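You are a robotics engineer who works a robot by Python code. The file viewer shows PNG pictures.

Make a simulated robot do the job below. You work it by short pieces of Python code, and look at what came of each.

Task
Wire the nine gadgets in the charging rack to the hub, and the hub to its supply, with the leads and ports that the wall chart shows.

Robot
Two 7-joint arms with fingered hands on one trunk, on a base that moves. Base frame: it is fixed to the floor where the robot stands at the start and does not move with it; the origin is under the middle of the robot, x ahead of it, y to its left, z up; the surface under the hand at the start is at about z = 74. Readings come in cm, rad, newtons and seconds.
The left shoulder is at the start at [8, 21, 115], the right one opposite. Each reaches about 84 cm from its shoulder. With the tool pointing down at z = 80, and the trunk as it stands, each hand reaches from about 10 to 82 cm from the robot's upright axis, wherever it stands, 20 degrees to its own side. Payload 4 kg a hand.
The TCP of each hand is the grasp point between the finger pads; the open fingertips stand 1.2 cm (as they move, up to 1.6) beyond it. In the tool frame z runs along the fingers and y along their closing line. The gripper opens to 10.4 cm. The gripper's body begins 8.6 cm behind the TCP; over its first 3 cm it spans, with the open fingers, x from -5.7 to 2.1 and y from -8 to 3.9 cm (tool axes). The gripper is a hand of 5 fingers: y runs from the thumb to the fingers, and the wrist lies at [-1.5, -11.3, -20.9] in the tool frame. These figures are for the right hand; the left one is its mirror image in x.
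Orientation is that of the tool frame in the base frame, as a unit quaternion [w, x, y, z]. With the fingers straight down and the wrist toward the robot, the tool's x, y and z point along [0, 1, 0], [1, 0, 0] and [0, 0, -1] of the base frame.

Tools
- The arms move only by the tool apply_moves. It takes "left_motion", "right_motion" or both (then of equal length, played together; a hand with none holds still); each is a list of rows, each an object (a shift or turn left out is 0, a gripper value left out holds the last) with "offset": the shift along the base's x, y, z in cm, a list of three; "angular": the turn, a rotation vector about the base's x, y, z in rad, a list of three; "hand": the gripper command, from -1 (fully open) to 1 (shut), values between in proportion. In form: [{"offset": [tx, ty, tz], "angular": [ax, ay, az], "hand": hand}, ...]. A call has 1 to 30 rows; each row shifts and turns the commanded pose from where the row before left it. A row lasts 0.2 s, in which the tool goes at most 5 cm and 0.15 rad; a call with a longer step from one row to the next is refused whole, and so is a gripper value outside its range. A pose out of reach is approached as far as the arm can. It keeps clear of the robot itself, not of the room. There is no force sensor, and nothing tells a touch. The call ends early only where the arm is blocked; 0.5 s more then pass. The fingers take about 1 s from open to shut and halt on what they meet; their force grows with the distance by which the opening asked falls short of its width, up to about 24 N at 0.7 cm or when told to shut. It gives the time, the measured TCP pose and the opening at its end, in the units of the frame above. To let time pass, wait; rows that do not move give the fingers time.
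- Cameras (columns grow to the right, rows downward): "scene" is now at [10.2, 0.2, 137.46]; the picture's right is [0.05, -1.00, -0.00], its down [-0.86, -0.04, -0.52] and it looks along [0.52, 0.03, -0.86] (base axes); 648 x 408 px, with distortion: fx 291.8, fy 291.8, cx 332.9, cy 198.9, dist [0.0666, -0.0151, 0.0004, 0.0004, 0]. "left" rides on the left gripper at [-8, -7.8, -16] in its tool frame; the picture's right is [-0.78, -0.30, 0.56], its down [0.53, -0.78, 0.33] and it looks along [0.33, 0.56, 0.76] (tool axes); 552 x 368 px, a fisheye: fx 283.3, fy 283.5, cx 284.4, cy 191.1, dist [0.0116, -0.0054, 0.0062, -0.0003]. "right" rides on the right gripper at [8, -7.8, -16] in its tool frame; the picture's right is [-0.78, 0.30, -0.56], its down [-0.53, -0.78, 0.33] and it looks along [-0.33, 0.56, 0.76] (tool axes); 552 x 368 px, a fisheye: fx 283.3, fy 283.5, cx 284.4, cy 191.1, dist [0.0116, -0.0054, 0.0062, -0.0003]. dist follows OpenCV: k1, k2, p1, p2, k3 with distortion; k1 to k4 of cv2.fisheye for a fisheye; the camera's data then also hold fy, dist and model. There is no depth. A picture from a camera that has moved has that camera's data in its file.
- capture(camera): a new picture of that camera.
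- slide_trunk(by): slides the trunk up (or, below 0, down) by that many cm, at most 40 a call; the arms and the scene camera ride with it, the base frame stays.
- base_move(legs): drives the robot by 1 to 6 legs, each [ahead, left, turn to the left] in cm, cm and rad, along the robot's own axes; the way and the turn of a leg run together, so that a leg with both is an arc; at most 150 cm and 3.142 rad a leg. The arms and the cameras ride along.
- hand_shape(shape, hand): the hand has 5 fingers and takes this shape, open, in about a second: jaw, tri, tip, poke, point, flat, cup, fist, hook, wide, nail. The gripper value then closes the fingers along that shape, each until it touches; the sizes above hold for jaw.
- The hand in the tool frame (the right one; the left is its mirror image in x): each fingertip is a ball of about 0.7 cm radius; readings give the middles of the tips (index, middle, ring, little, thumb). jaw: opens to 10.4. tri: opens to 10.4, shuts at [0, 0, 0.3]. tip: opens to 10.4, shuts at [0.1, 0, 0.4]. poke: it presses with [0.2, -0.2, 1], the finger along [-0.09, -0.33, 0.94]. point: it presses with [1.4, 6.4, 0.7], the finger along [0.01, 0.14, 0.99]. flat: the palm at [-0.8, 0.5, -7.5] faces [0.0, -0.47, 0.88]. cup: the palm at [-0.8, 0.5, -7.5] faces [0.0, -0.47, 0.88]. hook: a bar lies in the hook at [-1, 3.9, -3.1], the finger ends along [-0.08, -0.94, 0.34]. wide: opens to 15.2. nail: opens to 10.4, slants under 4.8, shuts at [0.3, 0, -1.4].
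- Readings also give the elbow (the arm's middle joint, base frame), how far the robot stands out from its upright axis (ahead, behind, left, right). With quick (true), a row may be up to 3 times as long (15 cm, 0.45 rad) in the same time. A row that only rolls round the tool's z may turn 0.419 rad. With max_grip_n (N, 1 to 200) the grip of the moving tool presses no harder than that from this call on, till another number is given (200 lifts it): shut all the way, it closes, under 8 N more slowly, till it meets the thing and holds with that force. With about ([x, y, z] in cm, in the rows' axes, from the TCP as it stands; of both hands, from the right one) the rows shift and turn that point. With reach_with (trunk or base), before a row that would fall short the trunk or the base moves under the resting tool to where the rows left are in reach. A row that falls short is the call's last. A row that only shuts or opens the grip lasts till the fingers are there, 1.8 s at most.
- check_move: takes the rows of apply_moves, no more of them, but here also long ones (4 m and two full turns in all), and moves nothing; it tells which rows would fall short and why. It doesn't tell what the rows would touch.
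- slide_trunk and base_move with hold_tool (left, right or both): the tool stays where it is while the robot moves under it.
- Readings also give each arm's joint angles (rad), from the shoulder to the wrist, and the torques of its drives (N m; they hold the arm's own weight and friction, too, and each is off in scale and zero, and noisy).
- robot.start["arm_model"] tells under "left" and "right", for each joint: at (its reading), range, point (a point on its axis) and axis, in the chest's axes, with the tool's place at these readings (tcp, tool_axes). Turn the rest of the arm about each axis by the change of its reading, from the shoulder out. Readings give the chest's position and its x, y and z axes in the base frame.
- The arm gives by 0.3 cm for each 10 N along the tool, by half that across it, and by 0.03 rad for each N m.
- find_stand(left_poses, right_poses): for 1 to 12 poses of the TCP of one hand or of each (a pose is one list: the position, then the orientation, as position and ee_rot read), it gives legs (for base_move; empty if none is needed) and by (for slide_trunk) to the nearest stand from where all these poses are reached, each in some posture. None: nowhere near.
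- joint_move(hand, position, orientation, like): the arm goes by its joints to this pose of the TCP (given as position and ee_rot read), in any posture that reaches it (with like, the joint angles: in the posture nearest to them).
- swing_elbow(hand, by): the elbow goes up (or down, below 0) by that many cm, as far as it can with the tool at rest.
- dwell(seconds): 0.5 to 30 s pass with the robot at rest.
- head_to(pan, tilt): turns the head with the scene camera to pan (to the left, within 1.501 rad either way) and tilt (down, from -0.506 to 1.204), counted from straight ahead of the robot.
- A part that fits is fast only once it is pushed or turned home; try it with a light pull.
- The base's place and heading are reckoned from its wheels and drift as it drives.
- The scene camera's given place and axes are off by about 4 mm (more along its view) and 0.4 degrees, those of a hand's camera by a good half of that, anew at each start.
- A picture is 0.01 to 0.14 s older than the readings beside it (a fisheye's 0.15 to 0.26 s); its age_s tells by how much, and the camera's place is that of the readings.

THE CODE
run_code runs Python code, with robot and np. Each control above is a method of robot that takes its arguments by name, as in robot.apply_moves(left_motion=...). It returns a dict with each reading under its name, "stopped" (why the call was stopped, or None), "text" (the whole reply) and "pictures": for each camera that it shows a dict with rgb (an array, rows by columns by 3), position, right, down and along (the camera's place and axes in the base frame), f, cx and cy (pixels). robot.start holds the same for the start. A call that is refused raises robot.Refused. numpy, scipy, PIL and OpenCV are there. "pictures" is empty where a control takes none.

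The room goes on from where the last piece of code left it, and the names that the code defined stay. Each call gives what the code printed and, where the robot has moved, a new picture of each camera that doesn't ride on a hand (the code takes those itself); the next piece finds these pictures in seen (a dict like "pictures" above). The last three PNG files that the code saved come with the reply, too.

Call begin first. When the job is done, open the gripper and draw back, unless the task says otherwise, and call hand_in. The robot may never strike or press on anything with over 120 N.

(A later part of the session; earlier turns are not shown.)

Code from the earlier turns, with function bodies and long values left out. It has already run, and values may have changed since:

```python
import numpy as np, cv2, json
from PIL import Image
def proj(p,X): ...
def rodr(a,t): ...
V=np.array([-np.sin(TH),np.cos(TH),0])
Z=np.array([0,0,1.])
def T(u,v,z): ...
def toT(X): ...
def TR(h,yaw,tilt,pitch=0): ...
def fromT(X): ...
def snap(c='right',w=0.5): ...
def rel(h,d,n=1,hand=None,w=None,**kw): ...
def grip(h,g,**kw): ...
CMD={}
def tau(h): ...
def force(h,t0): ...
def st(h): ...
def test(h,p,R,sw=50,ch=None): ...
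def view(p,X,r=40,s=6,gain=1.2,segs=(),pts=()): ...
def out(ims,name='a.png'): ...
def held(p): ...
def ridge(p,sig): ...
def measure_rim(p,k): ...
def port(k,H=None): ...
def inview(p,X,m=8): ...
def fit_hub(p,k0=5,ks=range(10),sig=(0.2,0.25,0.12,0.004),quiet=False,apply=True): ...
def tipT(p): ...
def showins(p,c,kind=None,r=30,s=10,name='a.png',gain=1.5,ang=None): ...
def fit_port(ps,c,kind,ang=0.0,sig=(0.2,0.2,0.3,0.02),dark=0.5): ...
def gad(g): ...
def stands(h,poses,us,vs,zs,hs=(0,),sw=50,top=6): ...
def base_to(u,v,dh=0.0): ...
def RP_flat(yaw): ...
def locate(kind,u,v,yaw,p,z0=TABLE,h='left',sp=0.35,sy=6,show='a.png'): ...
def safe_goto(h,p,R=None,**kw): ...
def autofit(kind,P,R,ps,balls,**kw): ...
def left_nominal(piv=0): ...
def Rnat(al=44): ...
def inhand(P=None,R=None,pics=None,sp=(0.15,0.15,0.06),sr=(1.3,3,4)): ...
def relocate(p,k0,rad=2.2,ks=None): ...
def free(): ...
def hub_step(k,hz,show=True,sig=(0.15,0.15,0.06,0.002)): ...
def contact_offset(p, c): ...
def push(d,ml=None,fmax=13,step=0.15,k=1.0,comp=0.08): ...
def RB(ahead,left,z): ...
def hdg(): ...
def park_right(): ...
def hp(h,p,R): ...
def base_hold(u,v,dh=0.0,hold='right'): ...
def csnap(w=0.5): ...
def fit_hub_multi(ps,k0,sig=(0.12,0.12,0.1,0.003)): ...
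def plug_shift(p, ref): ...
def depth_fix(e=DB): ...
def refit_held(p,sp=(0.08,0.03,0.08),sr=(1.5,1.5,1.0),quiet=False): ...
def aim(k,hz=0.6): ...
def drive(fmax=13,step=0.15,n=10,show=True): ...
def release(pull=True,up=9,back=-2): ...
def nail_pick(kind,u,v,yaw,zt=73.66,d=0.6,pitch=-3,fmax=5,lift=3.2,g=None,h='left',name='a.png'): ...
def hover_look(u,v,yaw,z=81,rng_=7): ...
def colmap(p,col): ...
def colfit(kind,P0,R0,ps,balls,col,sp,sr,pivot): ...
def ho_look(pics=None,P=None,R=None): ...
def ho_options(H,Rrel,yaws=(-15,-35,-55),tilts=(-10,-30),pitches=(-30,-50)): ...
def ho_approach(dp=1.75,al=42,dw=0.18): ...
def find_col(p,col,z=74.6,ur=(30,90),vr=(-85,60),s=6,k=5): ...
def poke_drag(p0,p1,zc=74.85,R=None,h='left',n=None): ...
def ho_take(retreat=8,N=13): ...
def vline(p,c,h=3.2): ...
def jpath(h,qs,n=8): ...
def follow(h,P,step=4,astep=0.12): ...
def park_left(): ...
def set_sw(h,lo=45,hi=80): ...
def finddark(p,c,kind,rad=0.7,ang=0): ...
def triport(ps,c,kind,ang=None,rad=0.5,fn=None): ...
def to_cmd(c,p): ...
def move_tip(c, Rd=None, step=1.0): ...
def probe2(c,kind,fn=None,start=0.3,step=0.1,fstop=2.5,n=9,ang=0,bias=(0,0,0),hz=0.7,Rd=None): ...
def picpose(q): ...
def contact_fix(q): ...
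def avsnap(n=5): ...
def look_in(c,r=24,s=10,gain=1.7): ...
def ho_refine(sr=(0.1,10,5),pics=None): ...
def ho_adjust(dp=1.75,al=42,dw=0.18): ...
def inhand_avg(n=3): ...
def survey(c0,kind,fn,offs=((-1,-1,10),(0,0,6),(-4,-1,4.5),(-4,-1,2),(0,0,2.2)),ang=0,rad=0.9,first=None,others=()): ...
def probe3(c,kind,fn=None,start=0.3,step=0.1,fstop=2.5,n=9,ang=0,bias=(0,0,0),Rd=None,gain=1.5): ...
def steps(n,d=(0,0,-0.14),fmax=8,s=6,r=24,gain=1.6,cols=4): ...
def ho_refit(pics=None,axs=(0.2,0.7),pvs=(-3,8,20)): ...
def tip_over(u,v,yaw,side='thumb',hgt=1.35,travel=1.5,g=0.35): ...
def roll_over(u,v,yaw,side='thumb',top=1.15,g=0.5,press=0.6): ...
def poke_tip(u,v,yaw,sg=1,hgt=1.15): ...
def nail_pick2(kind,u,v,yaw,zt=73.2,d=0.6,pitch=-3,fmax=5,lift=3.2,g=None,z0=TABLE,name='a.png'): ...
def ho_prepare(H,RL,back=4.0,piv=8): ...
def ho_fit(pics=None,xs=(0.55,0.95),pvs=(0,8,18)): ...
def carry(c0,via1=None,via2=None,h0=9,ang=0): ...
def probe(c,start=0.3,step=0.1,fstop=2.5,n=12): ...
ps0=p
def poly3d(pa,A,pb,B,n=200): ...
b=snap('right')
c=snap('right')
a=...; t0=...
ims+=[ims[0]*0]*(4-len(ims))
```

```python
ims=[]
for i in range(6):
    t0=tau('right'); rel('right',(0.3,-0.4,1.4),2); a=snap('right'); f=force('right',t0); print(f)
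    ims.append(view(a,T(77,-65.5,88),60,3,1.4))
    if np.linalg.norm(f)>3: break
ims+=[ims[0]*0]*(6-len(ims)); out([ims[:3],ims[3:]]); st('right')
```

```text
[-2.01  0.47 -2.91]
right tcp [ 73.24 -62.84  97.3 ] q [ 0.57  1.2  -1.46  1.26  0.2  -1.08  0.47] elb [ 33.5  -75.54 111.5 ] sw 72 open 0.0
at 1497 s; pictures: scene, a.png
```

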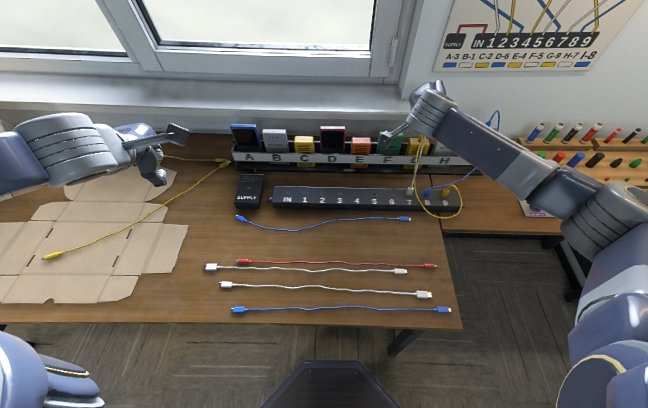

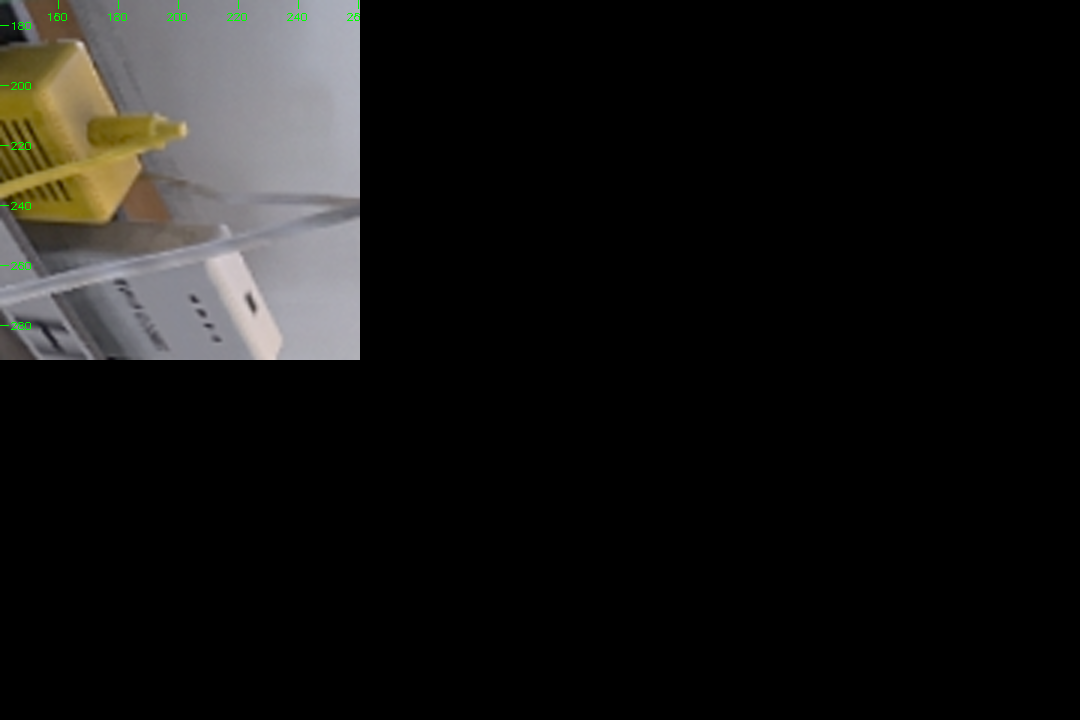

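```python
rel('right',(-1.5,0.4,-1.2),2); ims=[]
R2_=rodr(V,np.radians(-18))@CMD['right'][1]; print(toT(R2_[:,2]),test('right',T(51,-62,93),R2_,sw=60))
for tgt,Rk in [((67,-63,98.3),None),((62,-63,98.8),R2_),((57,-63,97.5),R2_)]:
    safe_goto('right',T(*tgt),Rk,step=0.8); a=snap('right'); ims.append(view(a,T(75,-65,86),75,3,1.4))
out(ims); out([view(snap('scene',0),T(70,-65,84),60,7)],'b.png')
```

```text
[ 0.54 -0.57 -0.63] (True, array([ 1.29,  0.82, -2.22,  2.01, -0.74, -1.31,  0.93]), 0.35, 60)
at 1507 s; pictures: scene, a.png, b.png
```

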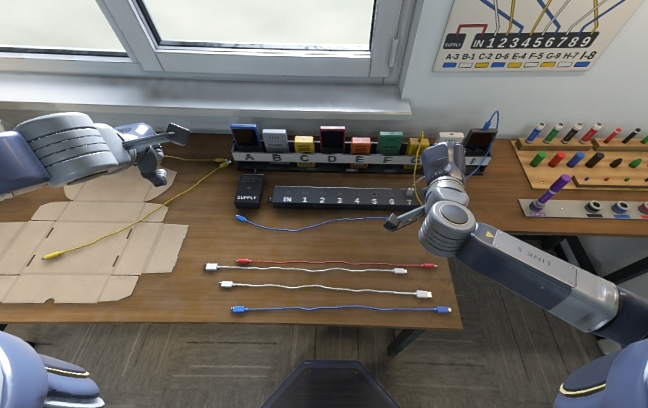

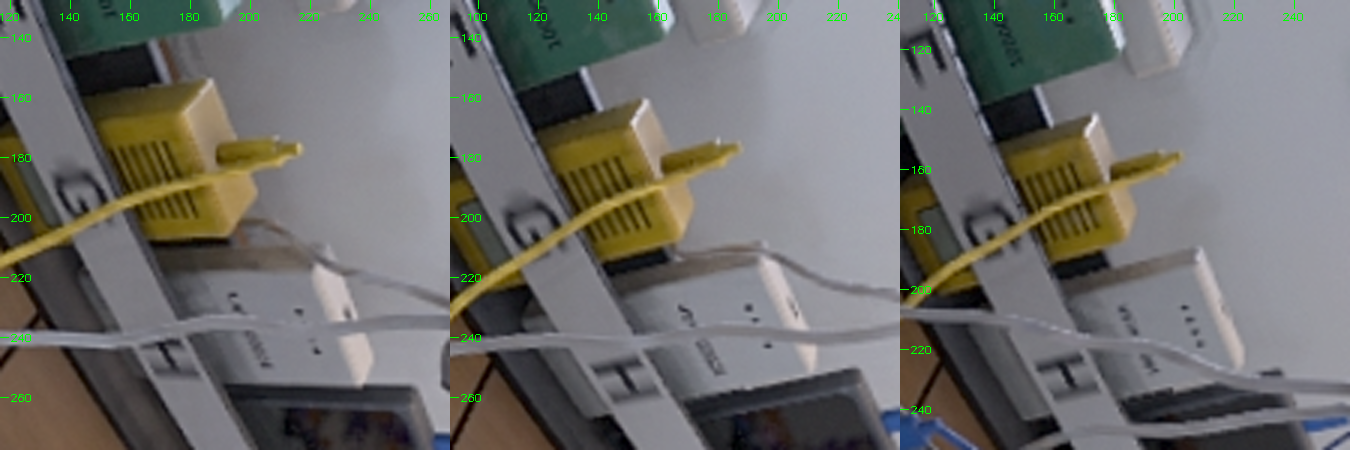

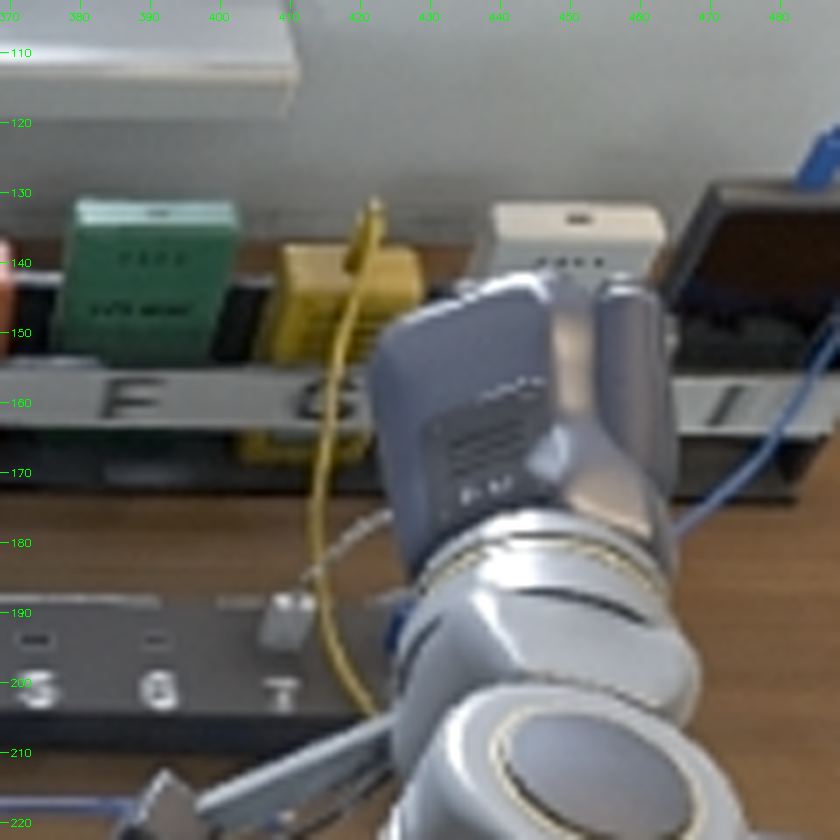

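```python
Image.fromarray(a['rgb']).resize((1104,736),Image.LANCZOS).save('a.png'); pl=snap('left',0); Image.fromarray(pl['rgb']).resize((828,552),Image.LANCZOS).save('b.png')
```

```text
at 1507 s; pictures: a.png, b.png
```

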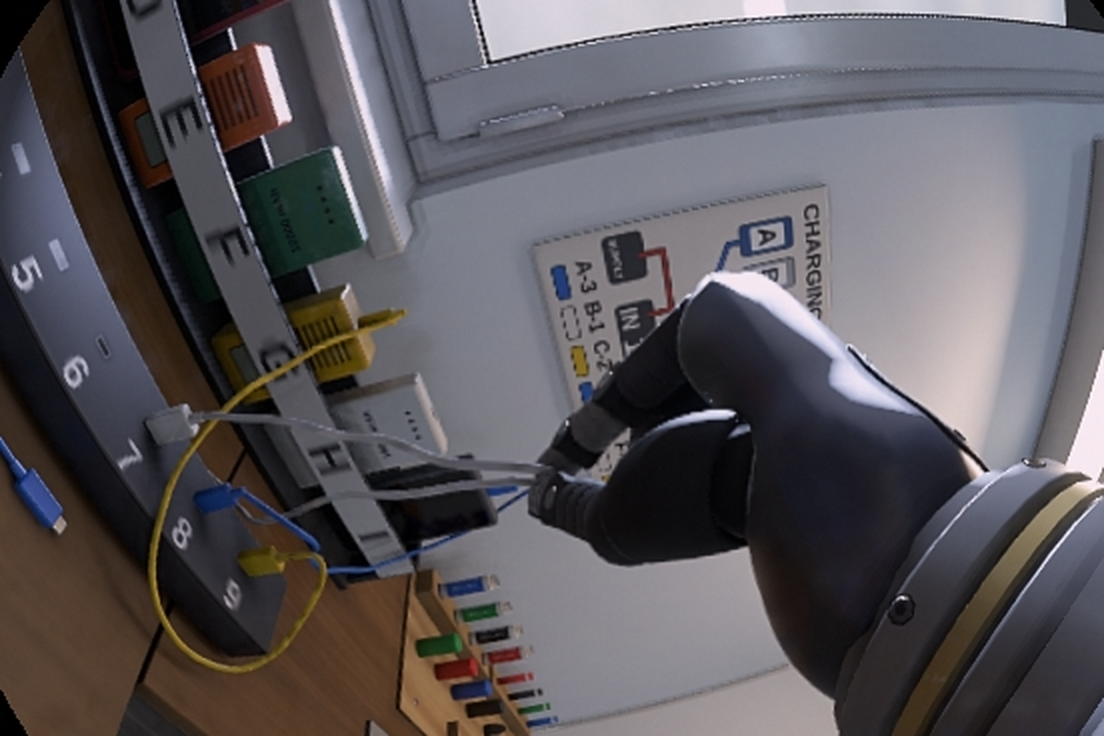

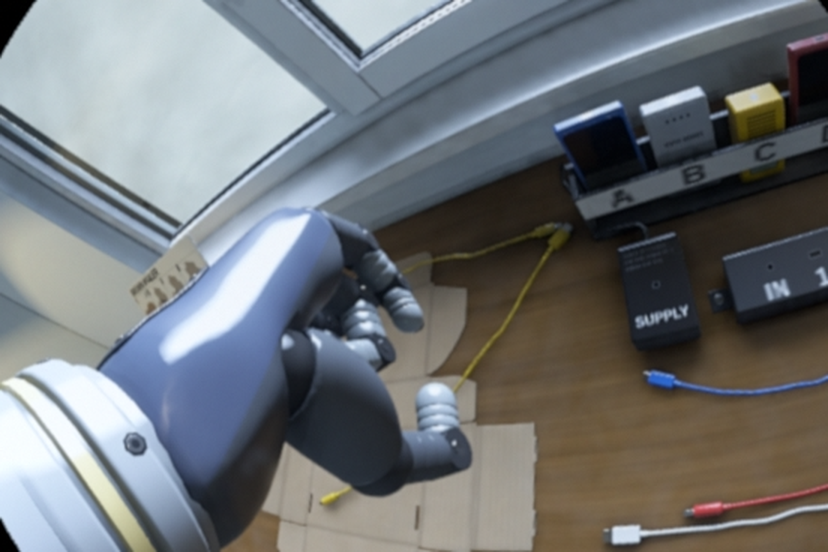

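```python
ims=[]
for tgt in [(52.5,-62,94.5),(49.5,-58,91),(50,-52,89.5),(52,-47,87.5)]:
    safe_goto('right',T(*tgt),step=0.8); a=snap('right'); ims.append(cv2.resize(a['rgb'][60:,:330],None,fx=1.6,fy=1.6,interpolation=cv2.INTER_CUBIC))
out([ims[:2],ims[2:]]); st('right')
```

```text
right tcp [ 52.15 -46.9   87.69] q [ 0.62  0.39 -1.77  1.62 -0.98 -1.45  0.88] elb [ 19.67 -67.13  95.53] sw 31 open 0.0
at 1517 s; pictures: scene, a.png
```

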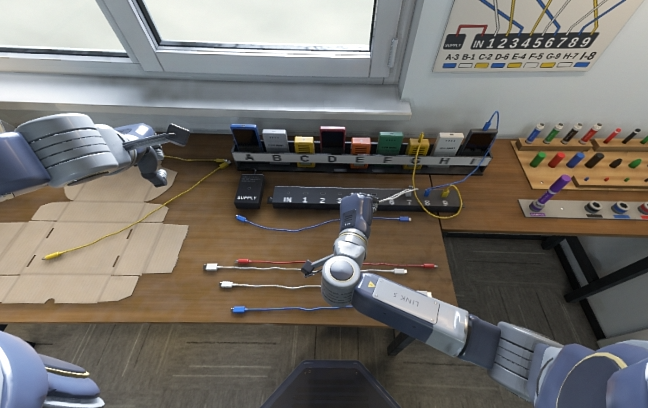

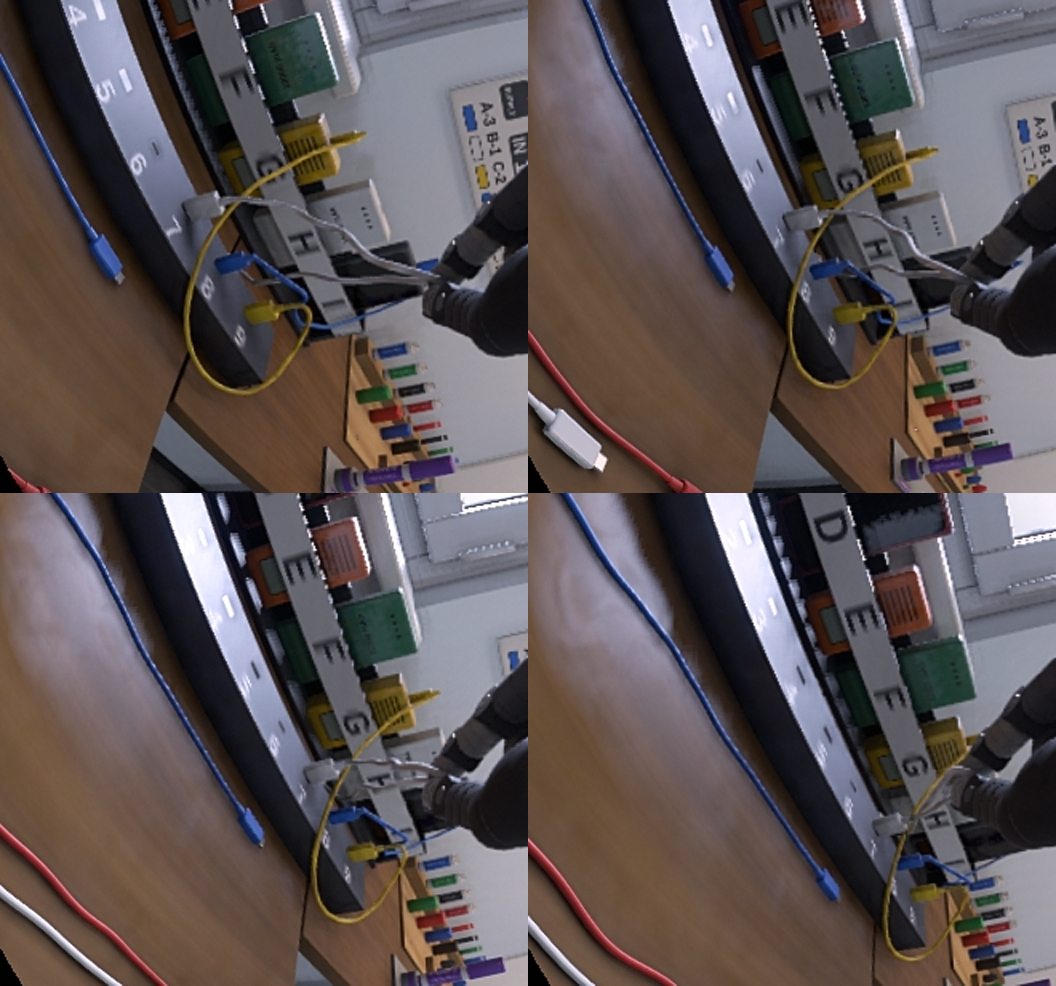

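```python
set_sw('right',50,80)
Rk=TR('right',45,0,-12); print(test('right',T(53,-48.5,79),Rk,sw=60))
safe_goto('right',T(53,-48.5,86),Rk,step=1,astep=0.07); safe_goto('right',T(52.5,-48.5,78.5),step=1); a=snap('right')
grip('right',0.2,max_grip_n=200); rel('right',(0,0,4),4); b=snap('right'); rel('right',(0,0,8),4); c=snap('right')
out([view(k,k['tool'][0],90,2,1.4) for k in (a,b)],'b.png'); Image.fromarray(c['rgb']).resize((1104,736),Image.LANCZOS).save('a.png')
```

```text
right tcp [ 52.13 -46.83  87.5 ] q [ 0.36  0.84 -2.02  1.62 -0.5  -1.77  1.23] elb [ 32.02 -68.67 103.66] sw 69 open 0.0
(True, array([ 1.09,  0.76, -1.78,  1.5 ,  1.05, -0.55, -0.38]), 0.78, 60)
at 1529 s; pictures: scene, b.png, a.png
```

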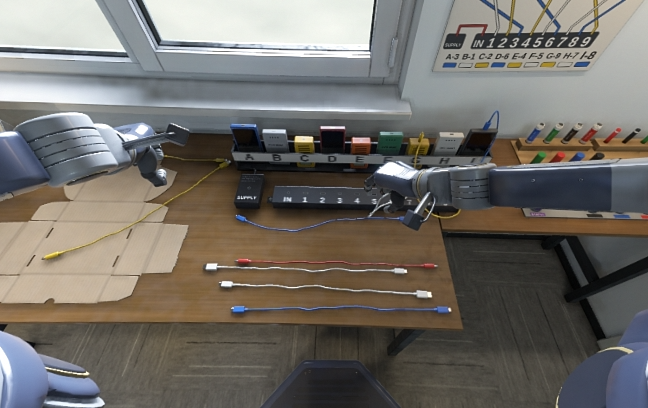

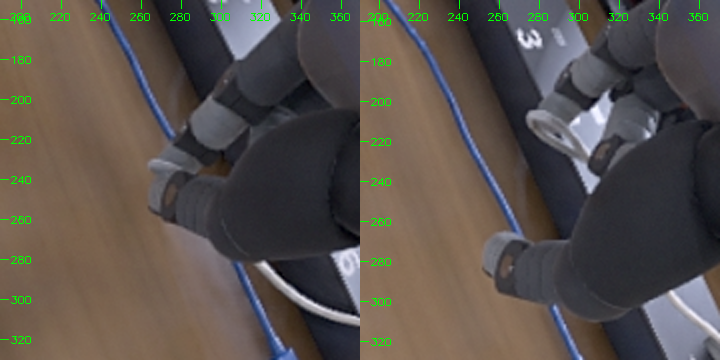

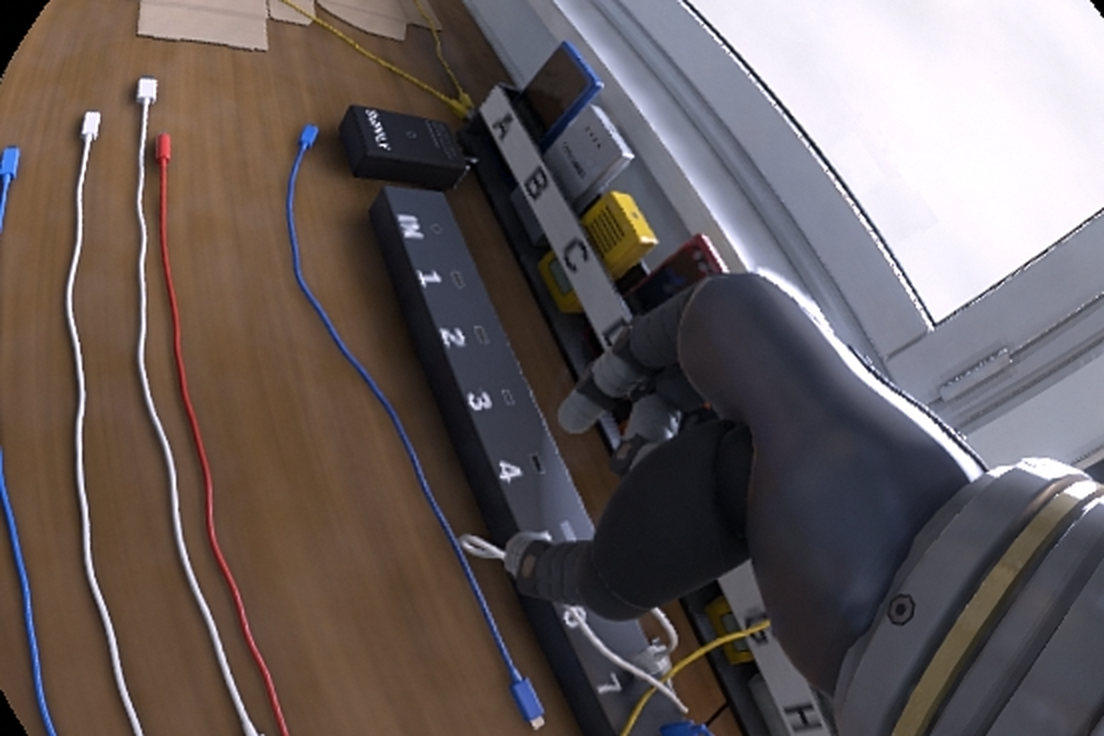

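```python
rel('right',(0,-4,8),4); safe_goto('right',RB(48,-34,108),TR('right',hdg()+10,-10,-15)); set_sw('right')
p=snap('scene'); out([view(p,T(62,-56,78),50,10)])
pl=hover_look(58,-54,-10,z=90,rng_=12); set_sw('left')
```

```text
right tcp [ 51.41 -71.67 108.21] q [ 1.58  1.32 -1.31  1.89  1.47 -0.97  0.14] elb [  8.75 -87.72 115.27] sw 69 open 4.16
goto err left [-0.22 -0.24  0.54]
left tcp [ 59.46 -51.27  90.08] q [-0.15  1.43 -1.81  1.11  0.83 -1.06  1.4 ] elb [ 40.69 -19.15 118.81] sw 98 open 2.64
left tcp [ 59.47 -51.24  90.11] q [-0.17  1.06 -1.19  1.11  0.35 -1.27  1.05] elb [ 37.18 -19.44 107.01] sw 56 open 2.64
at 1542 s; pictures: scene, a.png, b.png
```

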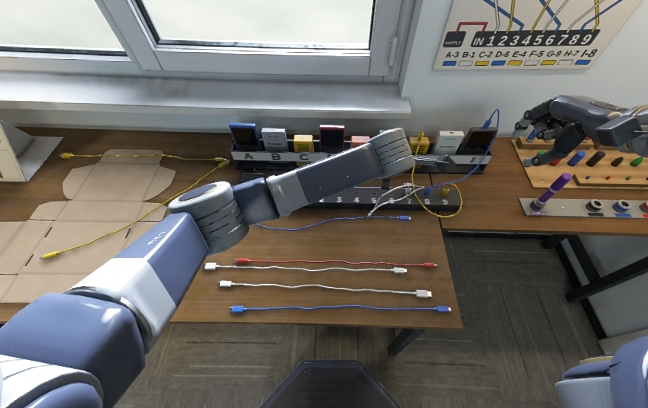

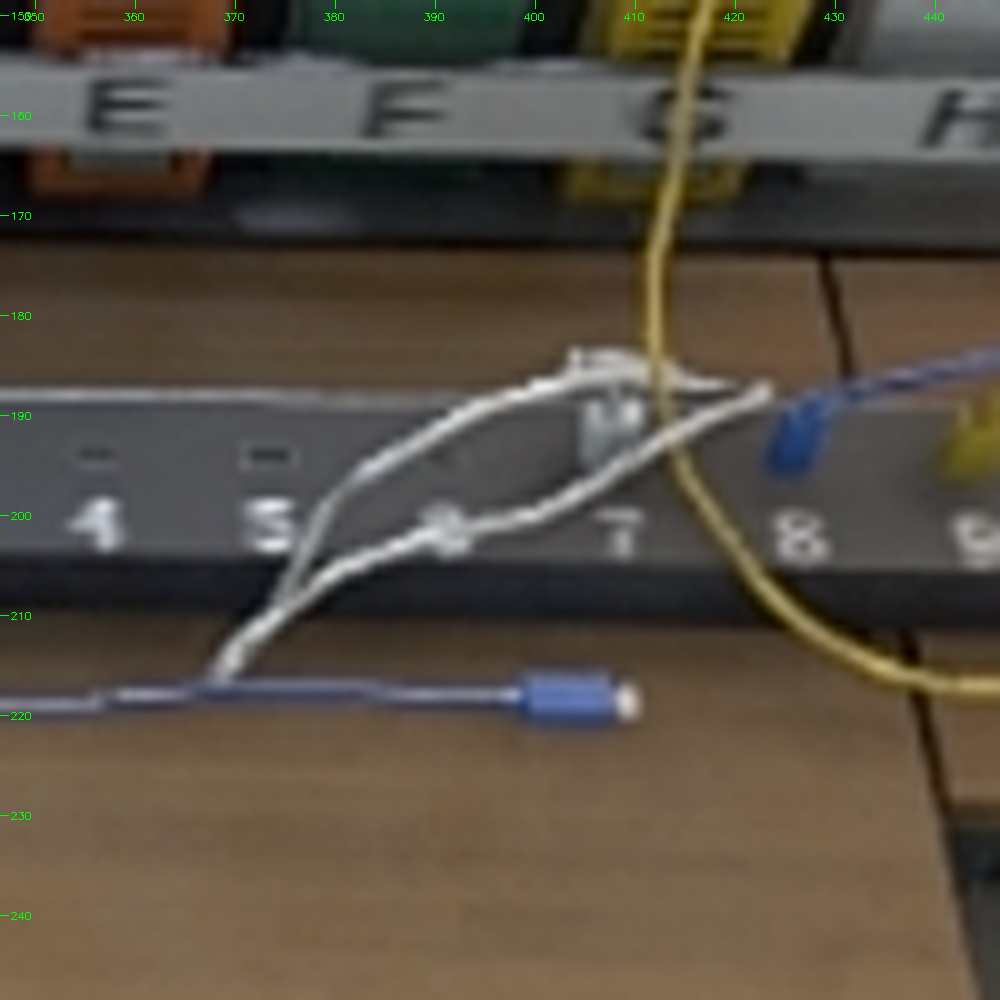

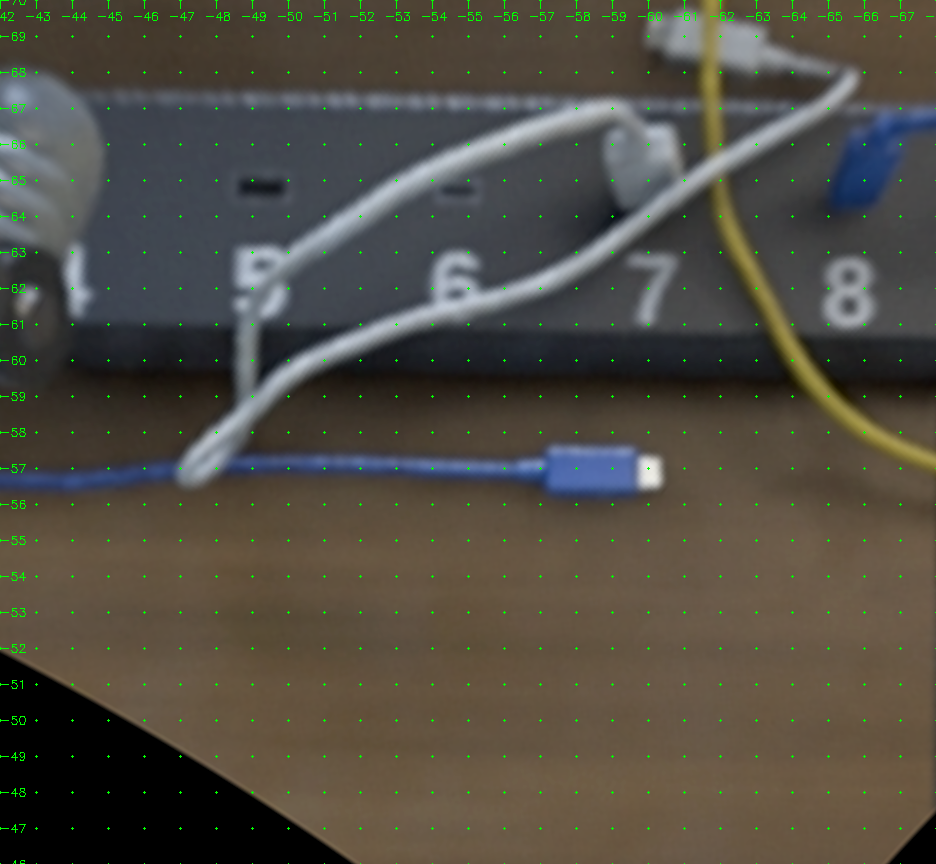

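```python
vs=[snap('left')]
for d in [(-7,0,0),(0,0,5),(11,0,0)]:
    rel('left',d,4); vs.append(snap('left'))
def strand(vs,v,ur,zr,col='white',top=3):
    us=np.arange(*ur,0.1); zs=np.arange(*zr,0.1); Q=np.stack(np.meshgrid(us,[v],zs,indexing='ij'),-1).reshape(-1,1,3); o=[]
    for p in vs:
        uv=proj(p,fromT(Q).reshape(-1,3)).astype(np.float32).reshape(len(us),len(zs),2); img=ridge(p,2.5) if col=='white' else colmap(p,col)
        o.append(cv2.remap(img,uv[...,0],uv[...,1],cv2.INTER_LINEAR))
    s=np.sort(np.array(o),0)[:2].mean(0); res=[]
    for k in range(top):
        i,j=np.unravel_index(s.argmax(),s.shape); res.append((round(us[i],1),round(zs[j],1),round(float(s[i,j]),1))); s[max(0,i-8):i+8,max(0,j-20):j+20]=-99
    print('v',v,[tuple(map(float,r)) for r in res]); return res
for v_ in (-51,-53,-55,-57,-58.5): strand(vs,v_,(55,67),(76,87))
```

```text
v -51 [(58.1, 79.3, 32.7), (59.6, 80.2, 20.5), (58.4, 82.5, 20.0)]
v -53 [(58.9, 79.8, 35.7), (59.4, 83.9, 22.1), (60.2, 82.8, 9.8)]
v -55 [(59.5, 80.0, 31.0), (60.3, 77.9, 26.8), (60.6, 84.0, 25.9)]
v -57 [(60.1, 79.9, 30.1), (61.4, 83.9, 27.1), (56.8, 76.0, 13.1)]
v -58.5 [(61.0, 79.8, 27.9), (62.3, 83.1, 25.5), (57.0, 76.1, 13.4)]
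at 1548 s; pictures: scene
```

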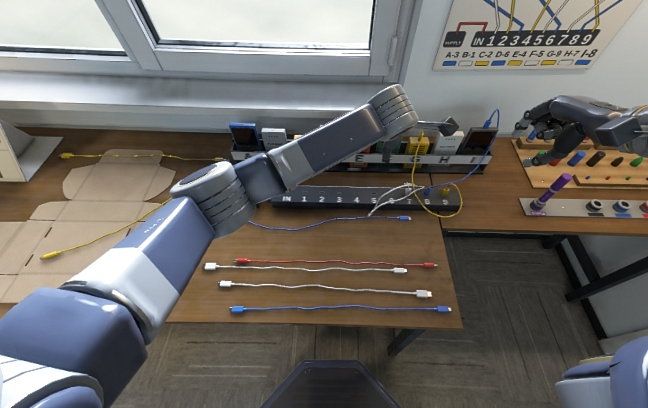

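```python
park_left(); set_sw('left')
R=TR('right',17,0,-55); X=T(59.7,-55.7,80.0); print(test('right',X+R[:,2],R,sw=60),test('right',X-6*R[:,2],R,sw=60)); hp('right',X+R[:,2],R)
grip('right',0.62,max_grip_n=200); safe_goto('right',X-5*R[:,2]+Z*8,R); st('right'); safe_goto('right',X-4*R[:,2],R,step=1.5); a=snap('right'); safe_goto('right',X-1.5*R[:,2],R,step=1); b=snap('right'); st('right')
out([view(k,k['tool'][0],70,4,1.3,pts=[(X[None],(255,0,0))]) for k in (a,b)])
```

```text
left tcp [ 51.28  -4.61 101.82] q [ 1.3   1.07 -1.31  2.05  0.59 -1.49  0.83] elb [ 16.02   8.73 107.59] sw 58 open 2.64
(True, array([ 1.23,  0.55, -1.94,  1.1 ,  0.78,  0.63, -0.12]), 0.63, 60) (True, array([ 1.65,  0.62, -2.22,  1.41,  0.72,  0.53, -0.15]), 0.21, 60)
right {'lit': [60, -61, 85], 'litk': [57, -63, 87], 'idxk': [56, -55, 88], 'thb': [53, -55, 81], 'wrist': [38, -64, 82], 'cam': [40, -53, 82]}
goto err right [-0.42 -0.16 -0.37]
right tcp [ 55.36 -57.06  90.5 ] q [ 1.76  0.64 -2.16  1.68  0.76  0.29 -0.23] elb [  5.9  -76.82  99.07] sw 53 open 1.92
right tcp [ 58.44 -56.12  80.93] q [ 1.43  0.54 -2.04  1.22  0.68  0.57 -0.1 ] elb [ 11.65 -75.13  97.7 ] sw 57 open 1.92
at 1558 s; pictures: scene, a.png
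```

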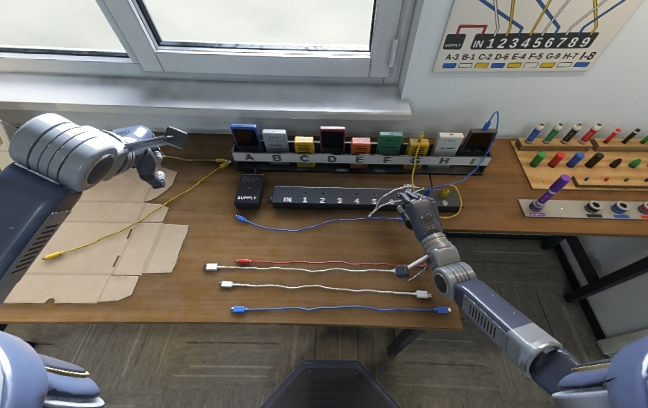

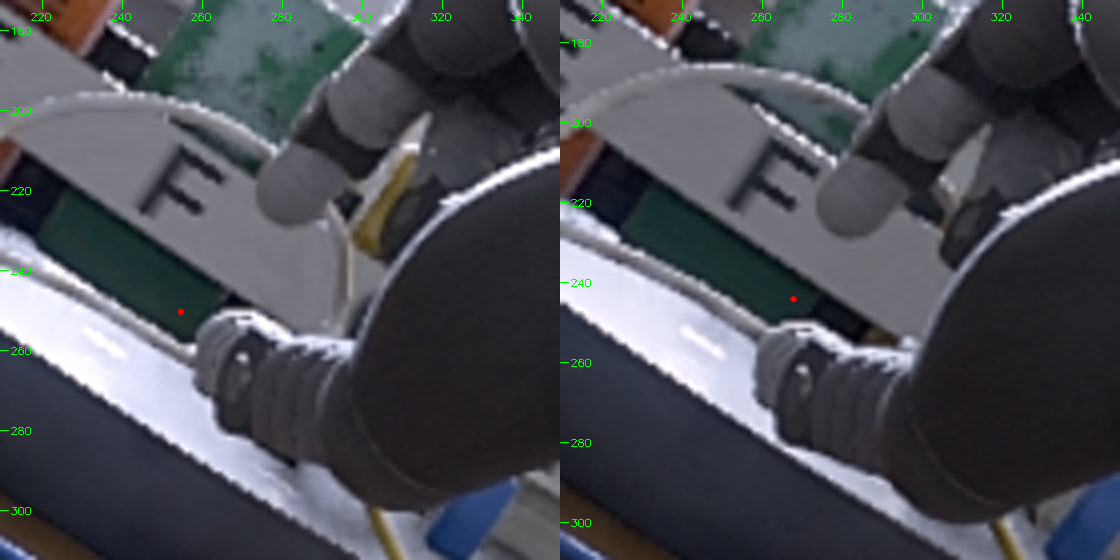

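```python
X=T(58.8,-52.7,79.0); safe_goto('right',X-2.0*R[:,2],R,step=1); a=snap('right'); t0=tau('right'); safe_goto('right',X+1.0*R[:,2],R,step=0.8); b=snap('right'); print(force('right',t0))
print(grip('right',1.0,max_grip_n=5)); c=snap('right')
out([view(k,k['tool'][0],55,4,1.3,pts=[(X[None],(255,0,0))]) for k in (a,b,c)])
```

```text
[ 1.11  0.25 -0.16]
0.01
at 1564 s; pictures: scene, a.png
```

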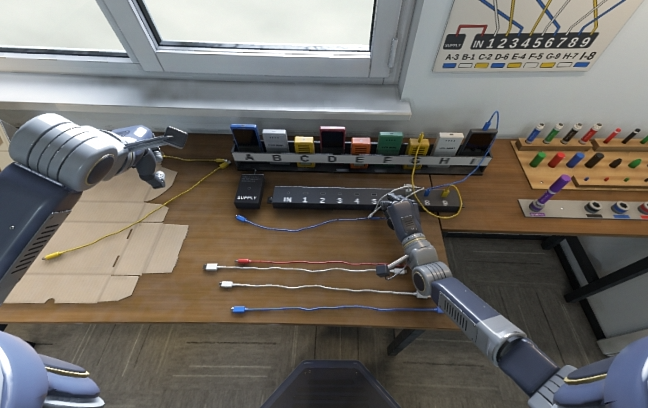

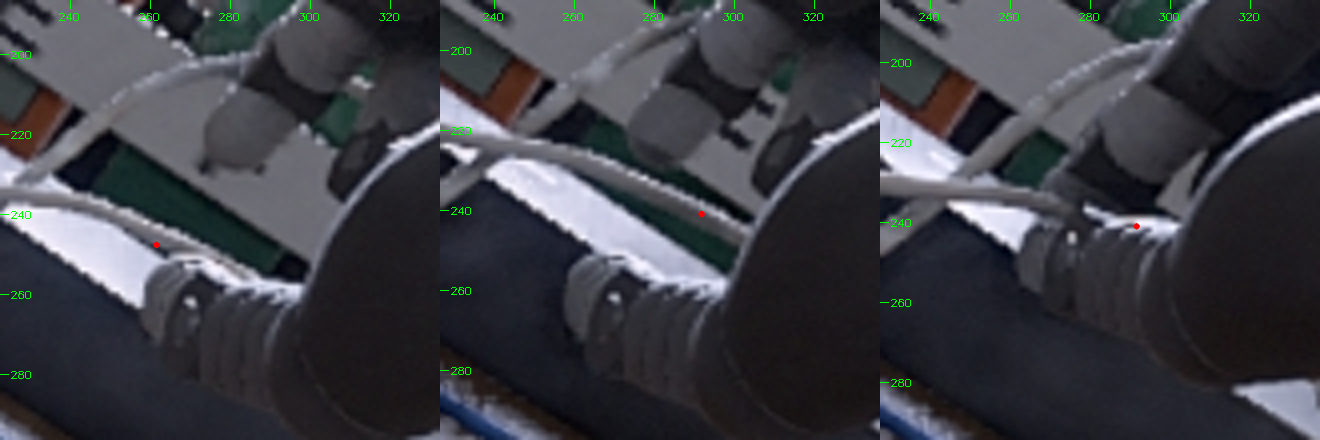

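```python
ims=[]; Rk=TR('right',17,0,-30)
for tgt,R_ in [((55,-53.5,80.5),None),((55.5,-56,90),Rk),((58,-58,99),Rk),((55,-50,99),Rk)]:
    safe_goto('right',T(*tgt),R_,step=1,astep=0.06); a=snap('scene'); ims.append(view(a,T(60,-56,82),55,4,1.2))
out(ims); st('right'); pl=snap('left',0); out([view(pl,T(58,-55,86),80,4)],'b.png')
```

```text
right tcp [ 55.01 -50.01  99.05] q [ 1.14  0.37 -1.4   2.07  0.23 -0.94  0.18] elb [ 13.73 -69.13  95.09] sw 23 open 0.01
at 1576 s; pictures: scene, a.png, b.png
```

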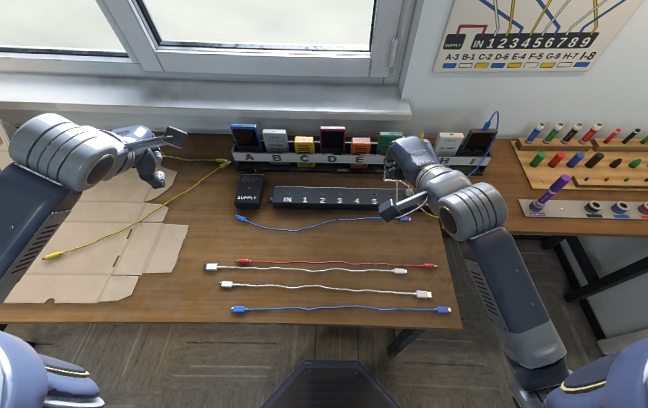

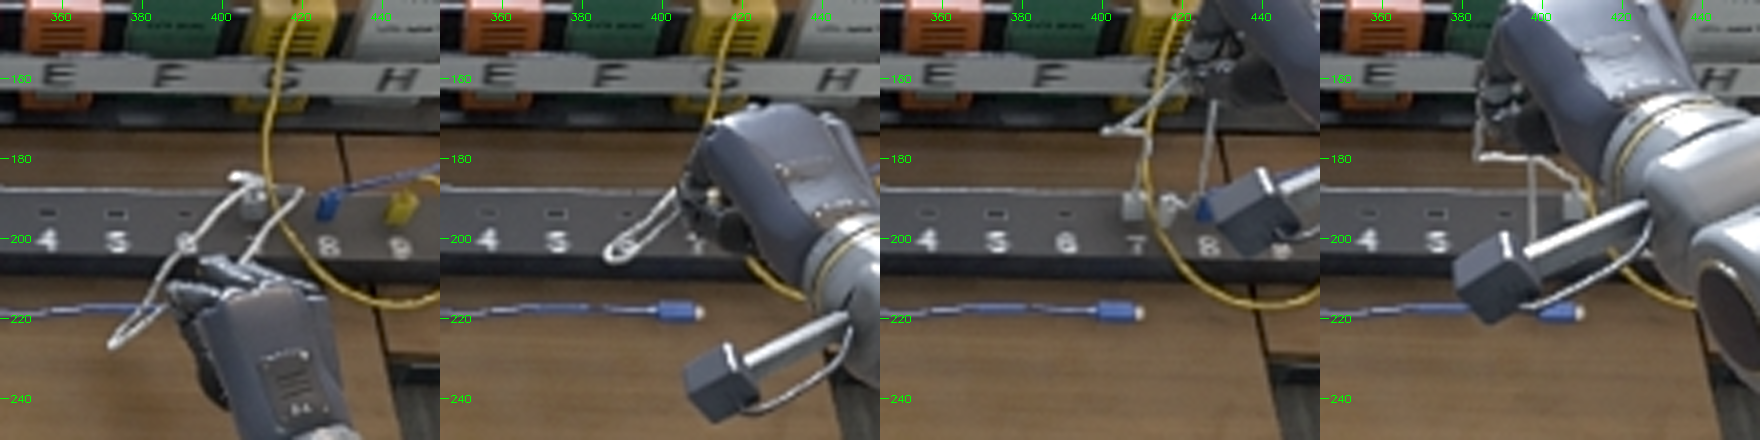

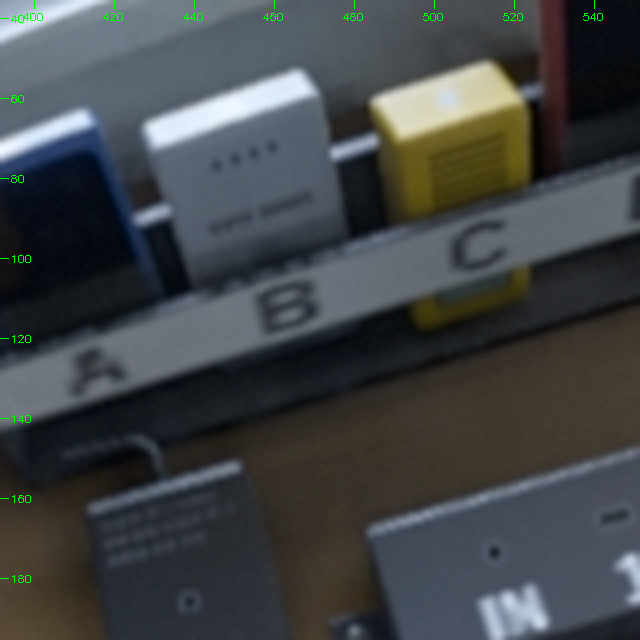

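```python
set_sw('right',45,80); ims=[]
for tgt in [(53,-48,99),(52,-51,96),(51,-56,92),(51,-62,86)]:
    safe_goto('right',T(*tgt),step=1); a=snap('right',0.8); ims.append(cv2.resize(a['rgb'][100:,:330],None,fx=1.5,fy=1.5,interpolation=cv2.INTER_CUBIC))
out([ims[:2],ims[2:]]); st('right'); out([view(snap('scene',0),T(54,-54,76),55,6,1.2)],'b.png')
```

```text
right tcp [ 54.98 -49.96  99.02] q [ 1.14  0.95 -1.74  2.07  0.13 -0.84  0.91] elb [ 19.53 -81.78 105.75] sw 62 open 0.01
right tcp [ 51.02 -61.9   86.1 ] q [ 1.71  0.92 -2.17  1.81 -0.1  -0.17  0.9 ] elb [  5.97 -83.07 105.37] sw 73 open 0.01
at 1588 s; pictures: scene, a.png, b.png
```

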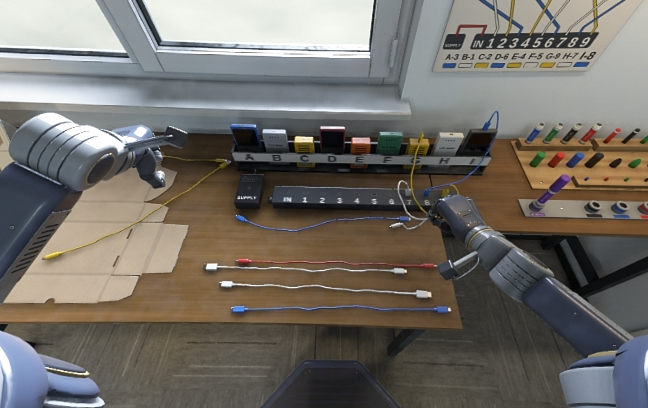

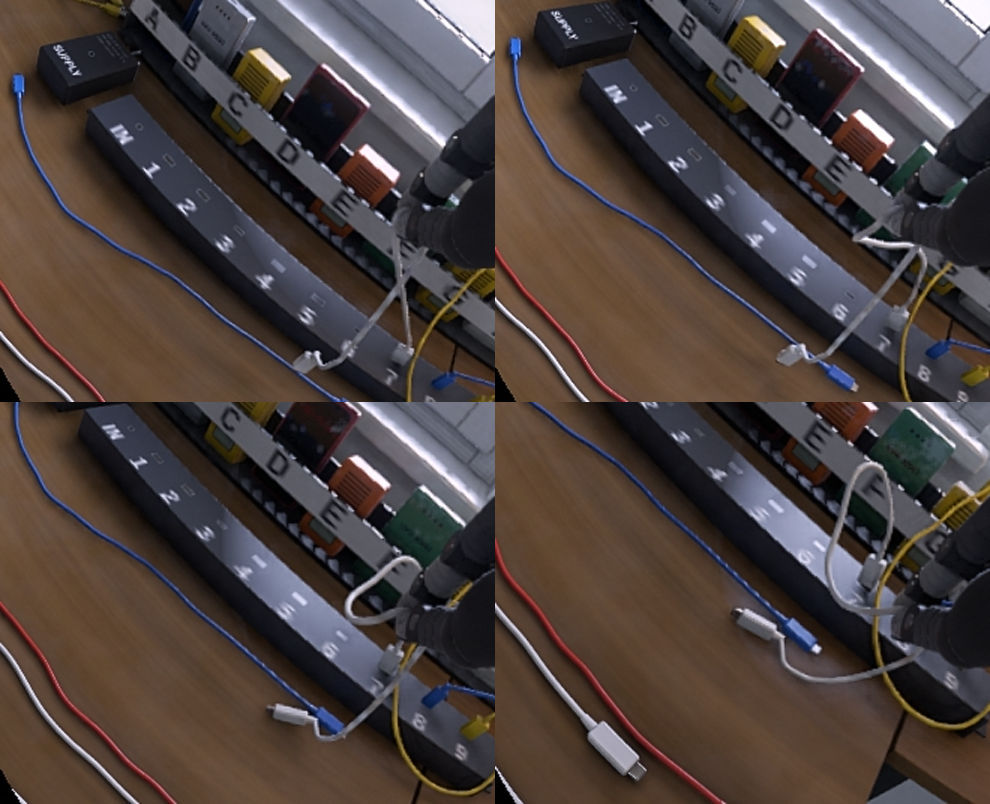

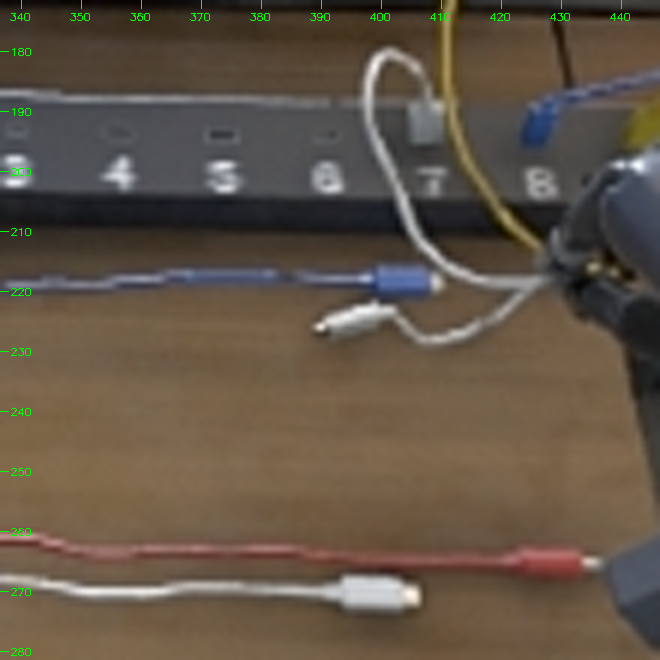

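```python
Rk=TR('right',5,0,-12); print(test('right',T(45.5,-61,86),Rk,sw=60))
safe_goto('right',T(46,-61.5,86),Rk,step=1,astep=0.06); a=snap('scene'); st('right')
safe_goto('right',T(45,-61.5,86),step=1); safe_goto('right',T(48,-63,81),step=1); b=snap('scene')
grip('right',0.2,max_grip_n=200); rel('right',(0,0,3),3); rel('right',(0,0,12),4); c=snap('scene')
out([view(k,T(52,-56,76),45,5,1.2) for k in (a,b,c)]); p=snap('right',0); Image.fromarray(p['rgb']).resize((828,552),Image.LANCZOS).save('b.png')
```

```text
(True, array([ 1.73,  0.84, -2.14,  2.06,  0.17, -0.8 ,  0.71]), 0.14, 60)
right tcp [ 45.99 -61.44  86.08] q [ 1.58  1.03 -2.17  2.05  0.1  -0.77  0.99] elb [  8.92 -84.82 108.34] sw 75 open 0.01
at 1597 s; pictures: scene, a.png, b.png
```

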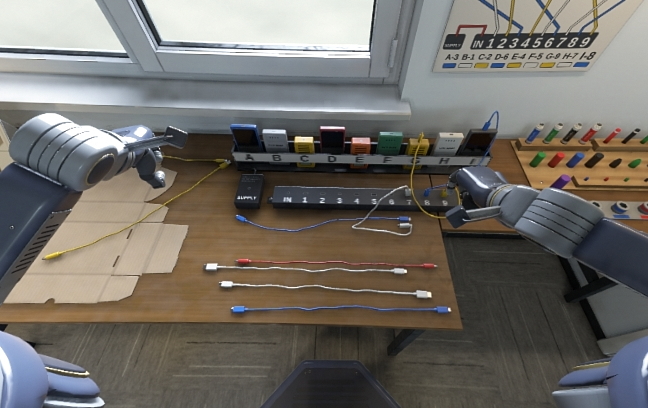

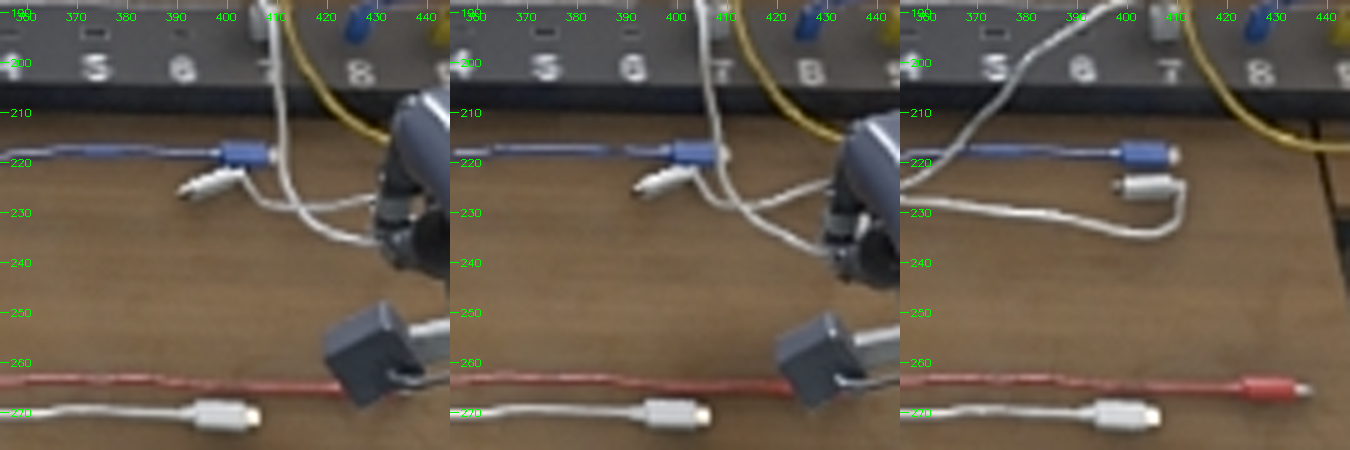

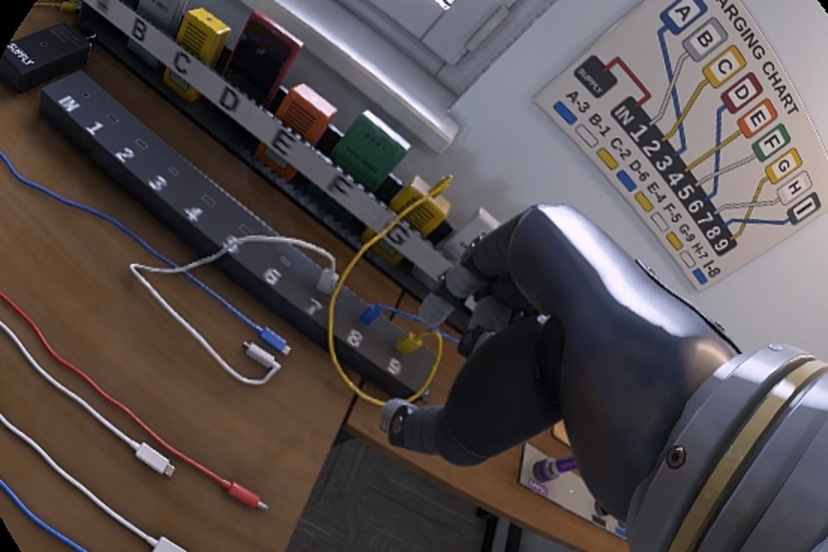

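```python
safe_goto('right',RB(48,-34,108),TR('right',hdg()+10,-10,-15)); set_sw('right')
p=hover_look(54.3,-17,-20,rng_=8); set_sw('left')
```

```text
right tcp [ 51.33 -71.7  107.98] q [ 1.59  1.36 -1.34  1.89  1.49 -0.93  0.15] elb [  8.   -87.88 116.29] sw 72 open 4.2
left tcp [ 56.   -14.62  81.18] q [ 1.18  0.83 -1.66  1.52  0.77 -0.78  0.09] elb [ 17.6    4.51 102.84] sw 60 open 2.64
left tcp [ 56.03 -14.6   81.16] q [ 1.18  0.83 -1.66  1.52  0.77 -0.78  0.09] elb [ 17.73   4.9  102.89] sw 60 open 2.64
at 1604 s; pictures: scene, b.png
```

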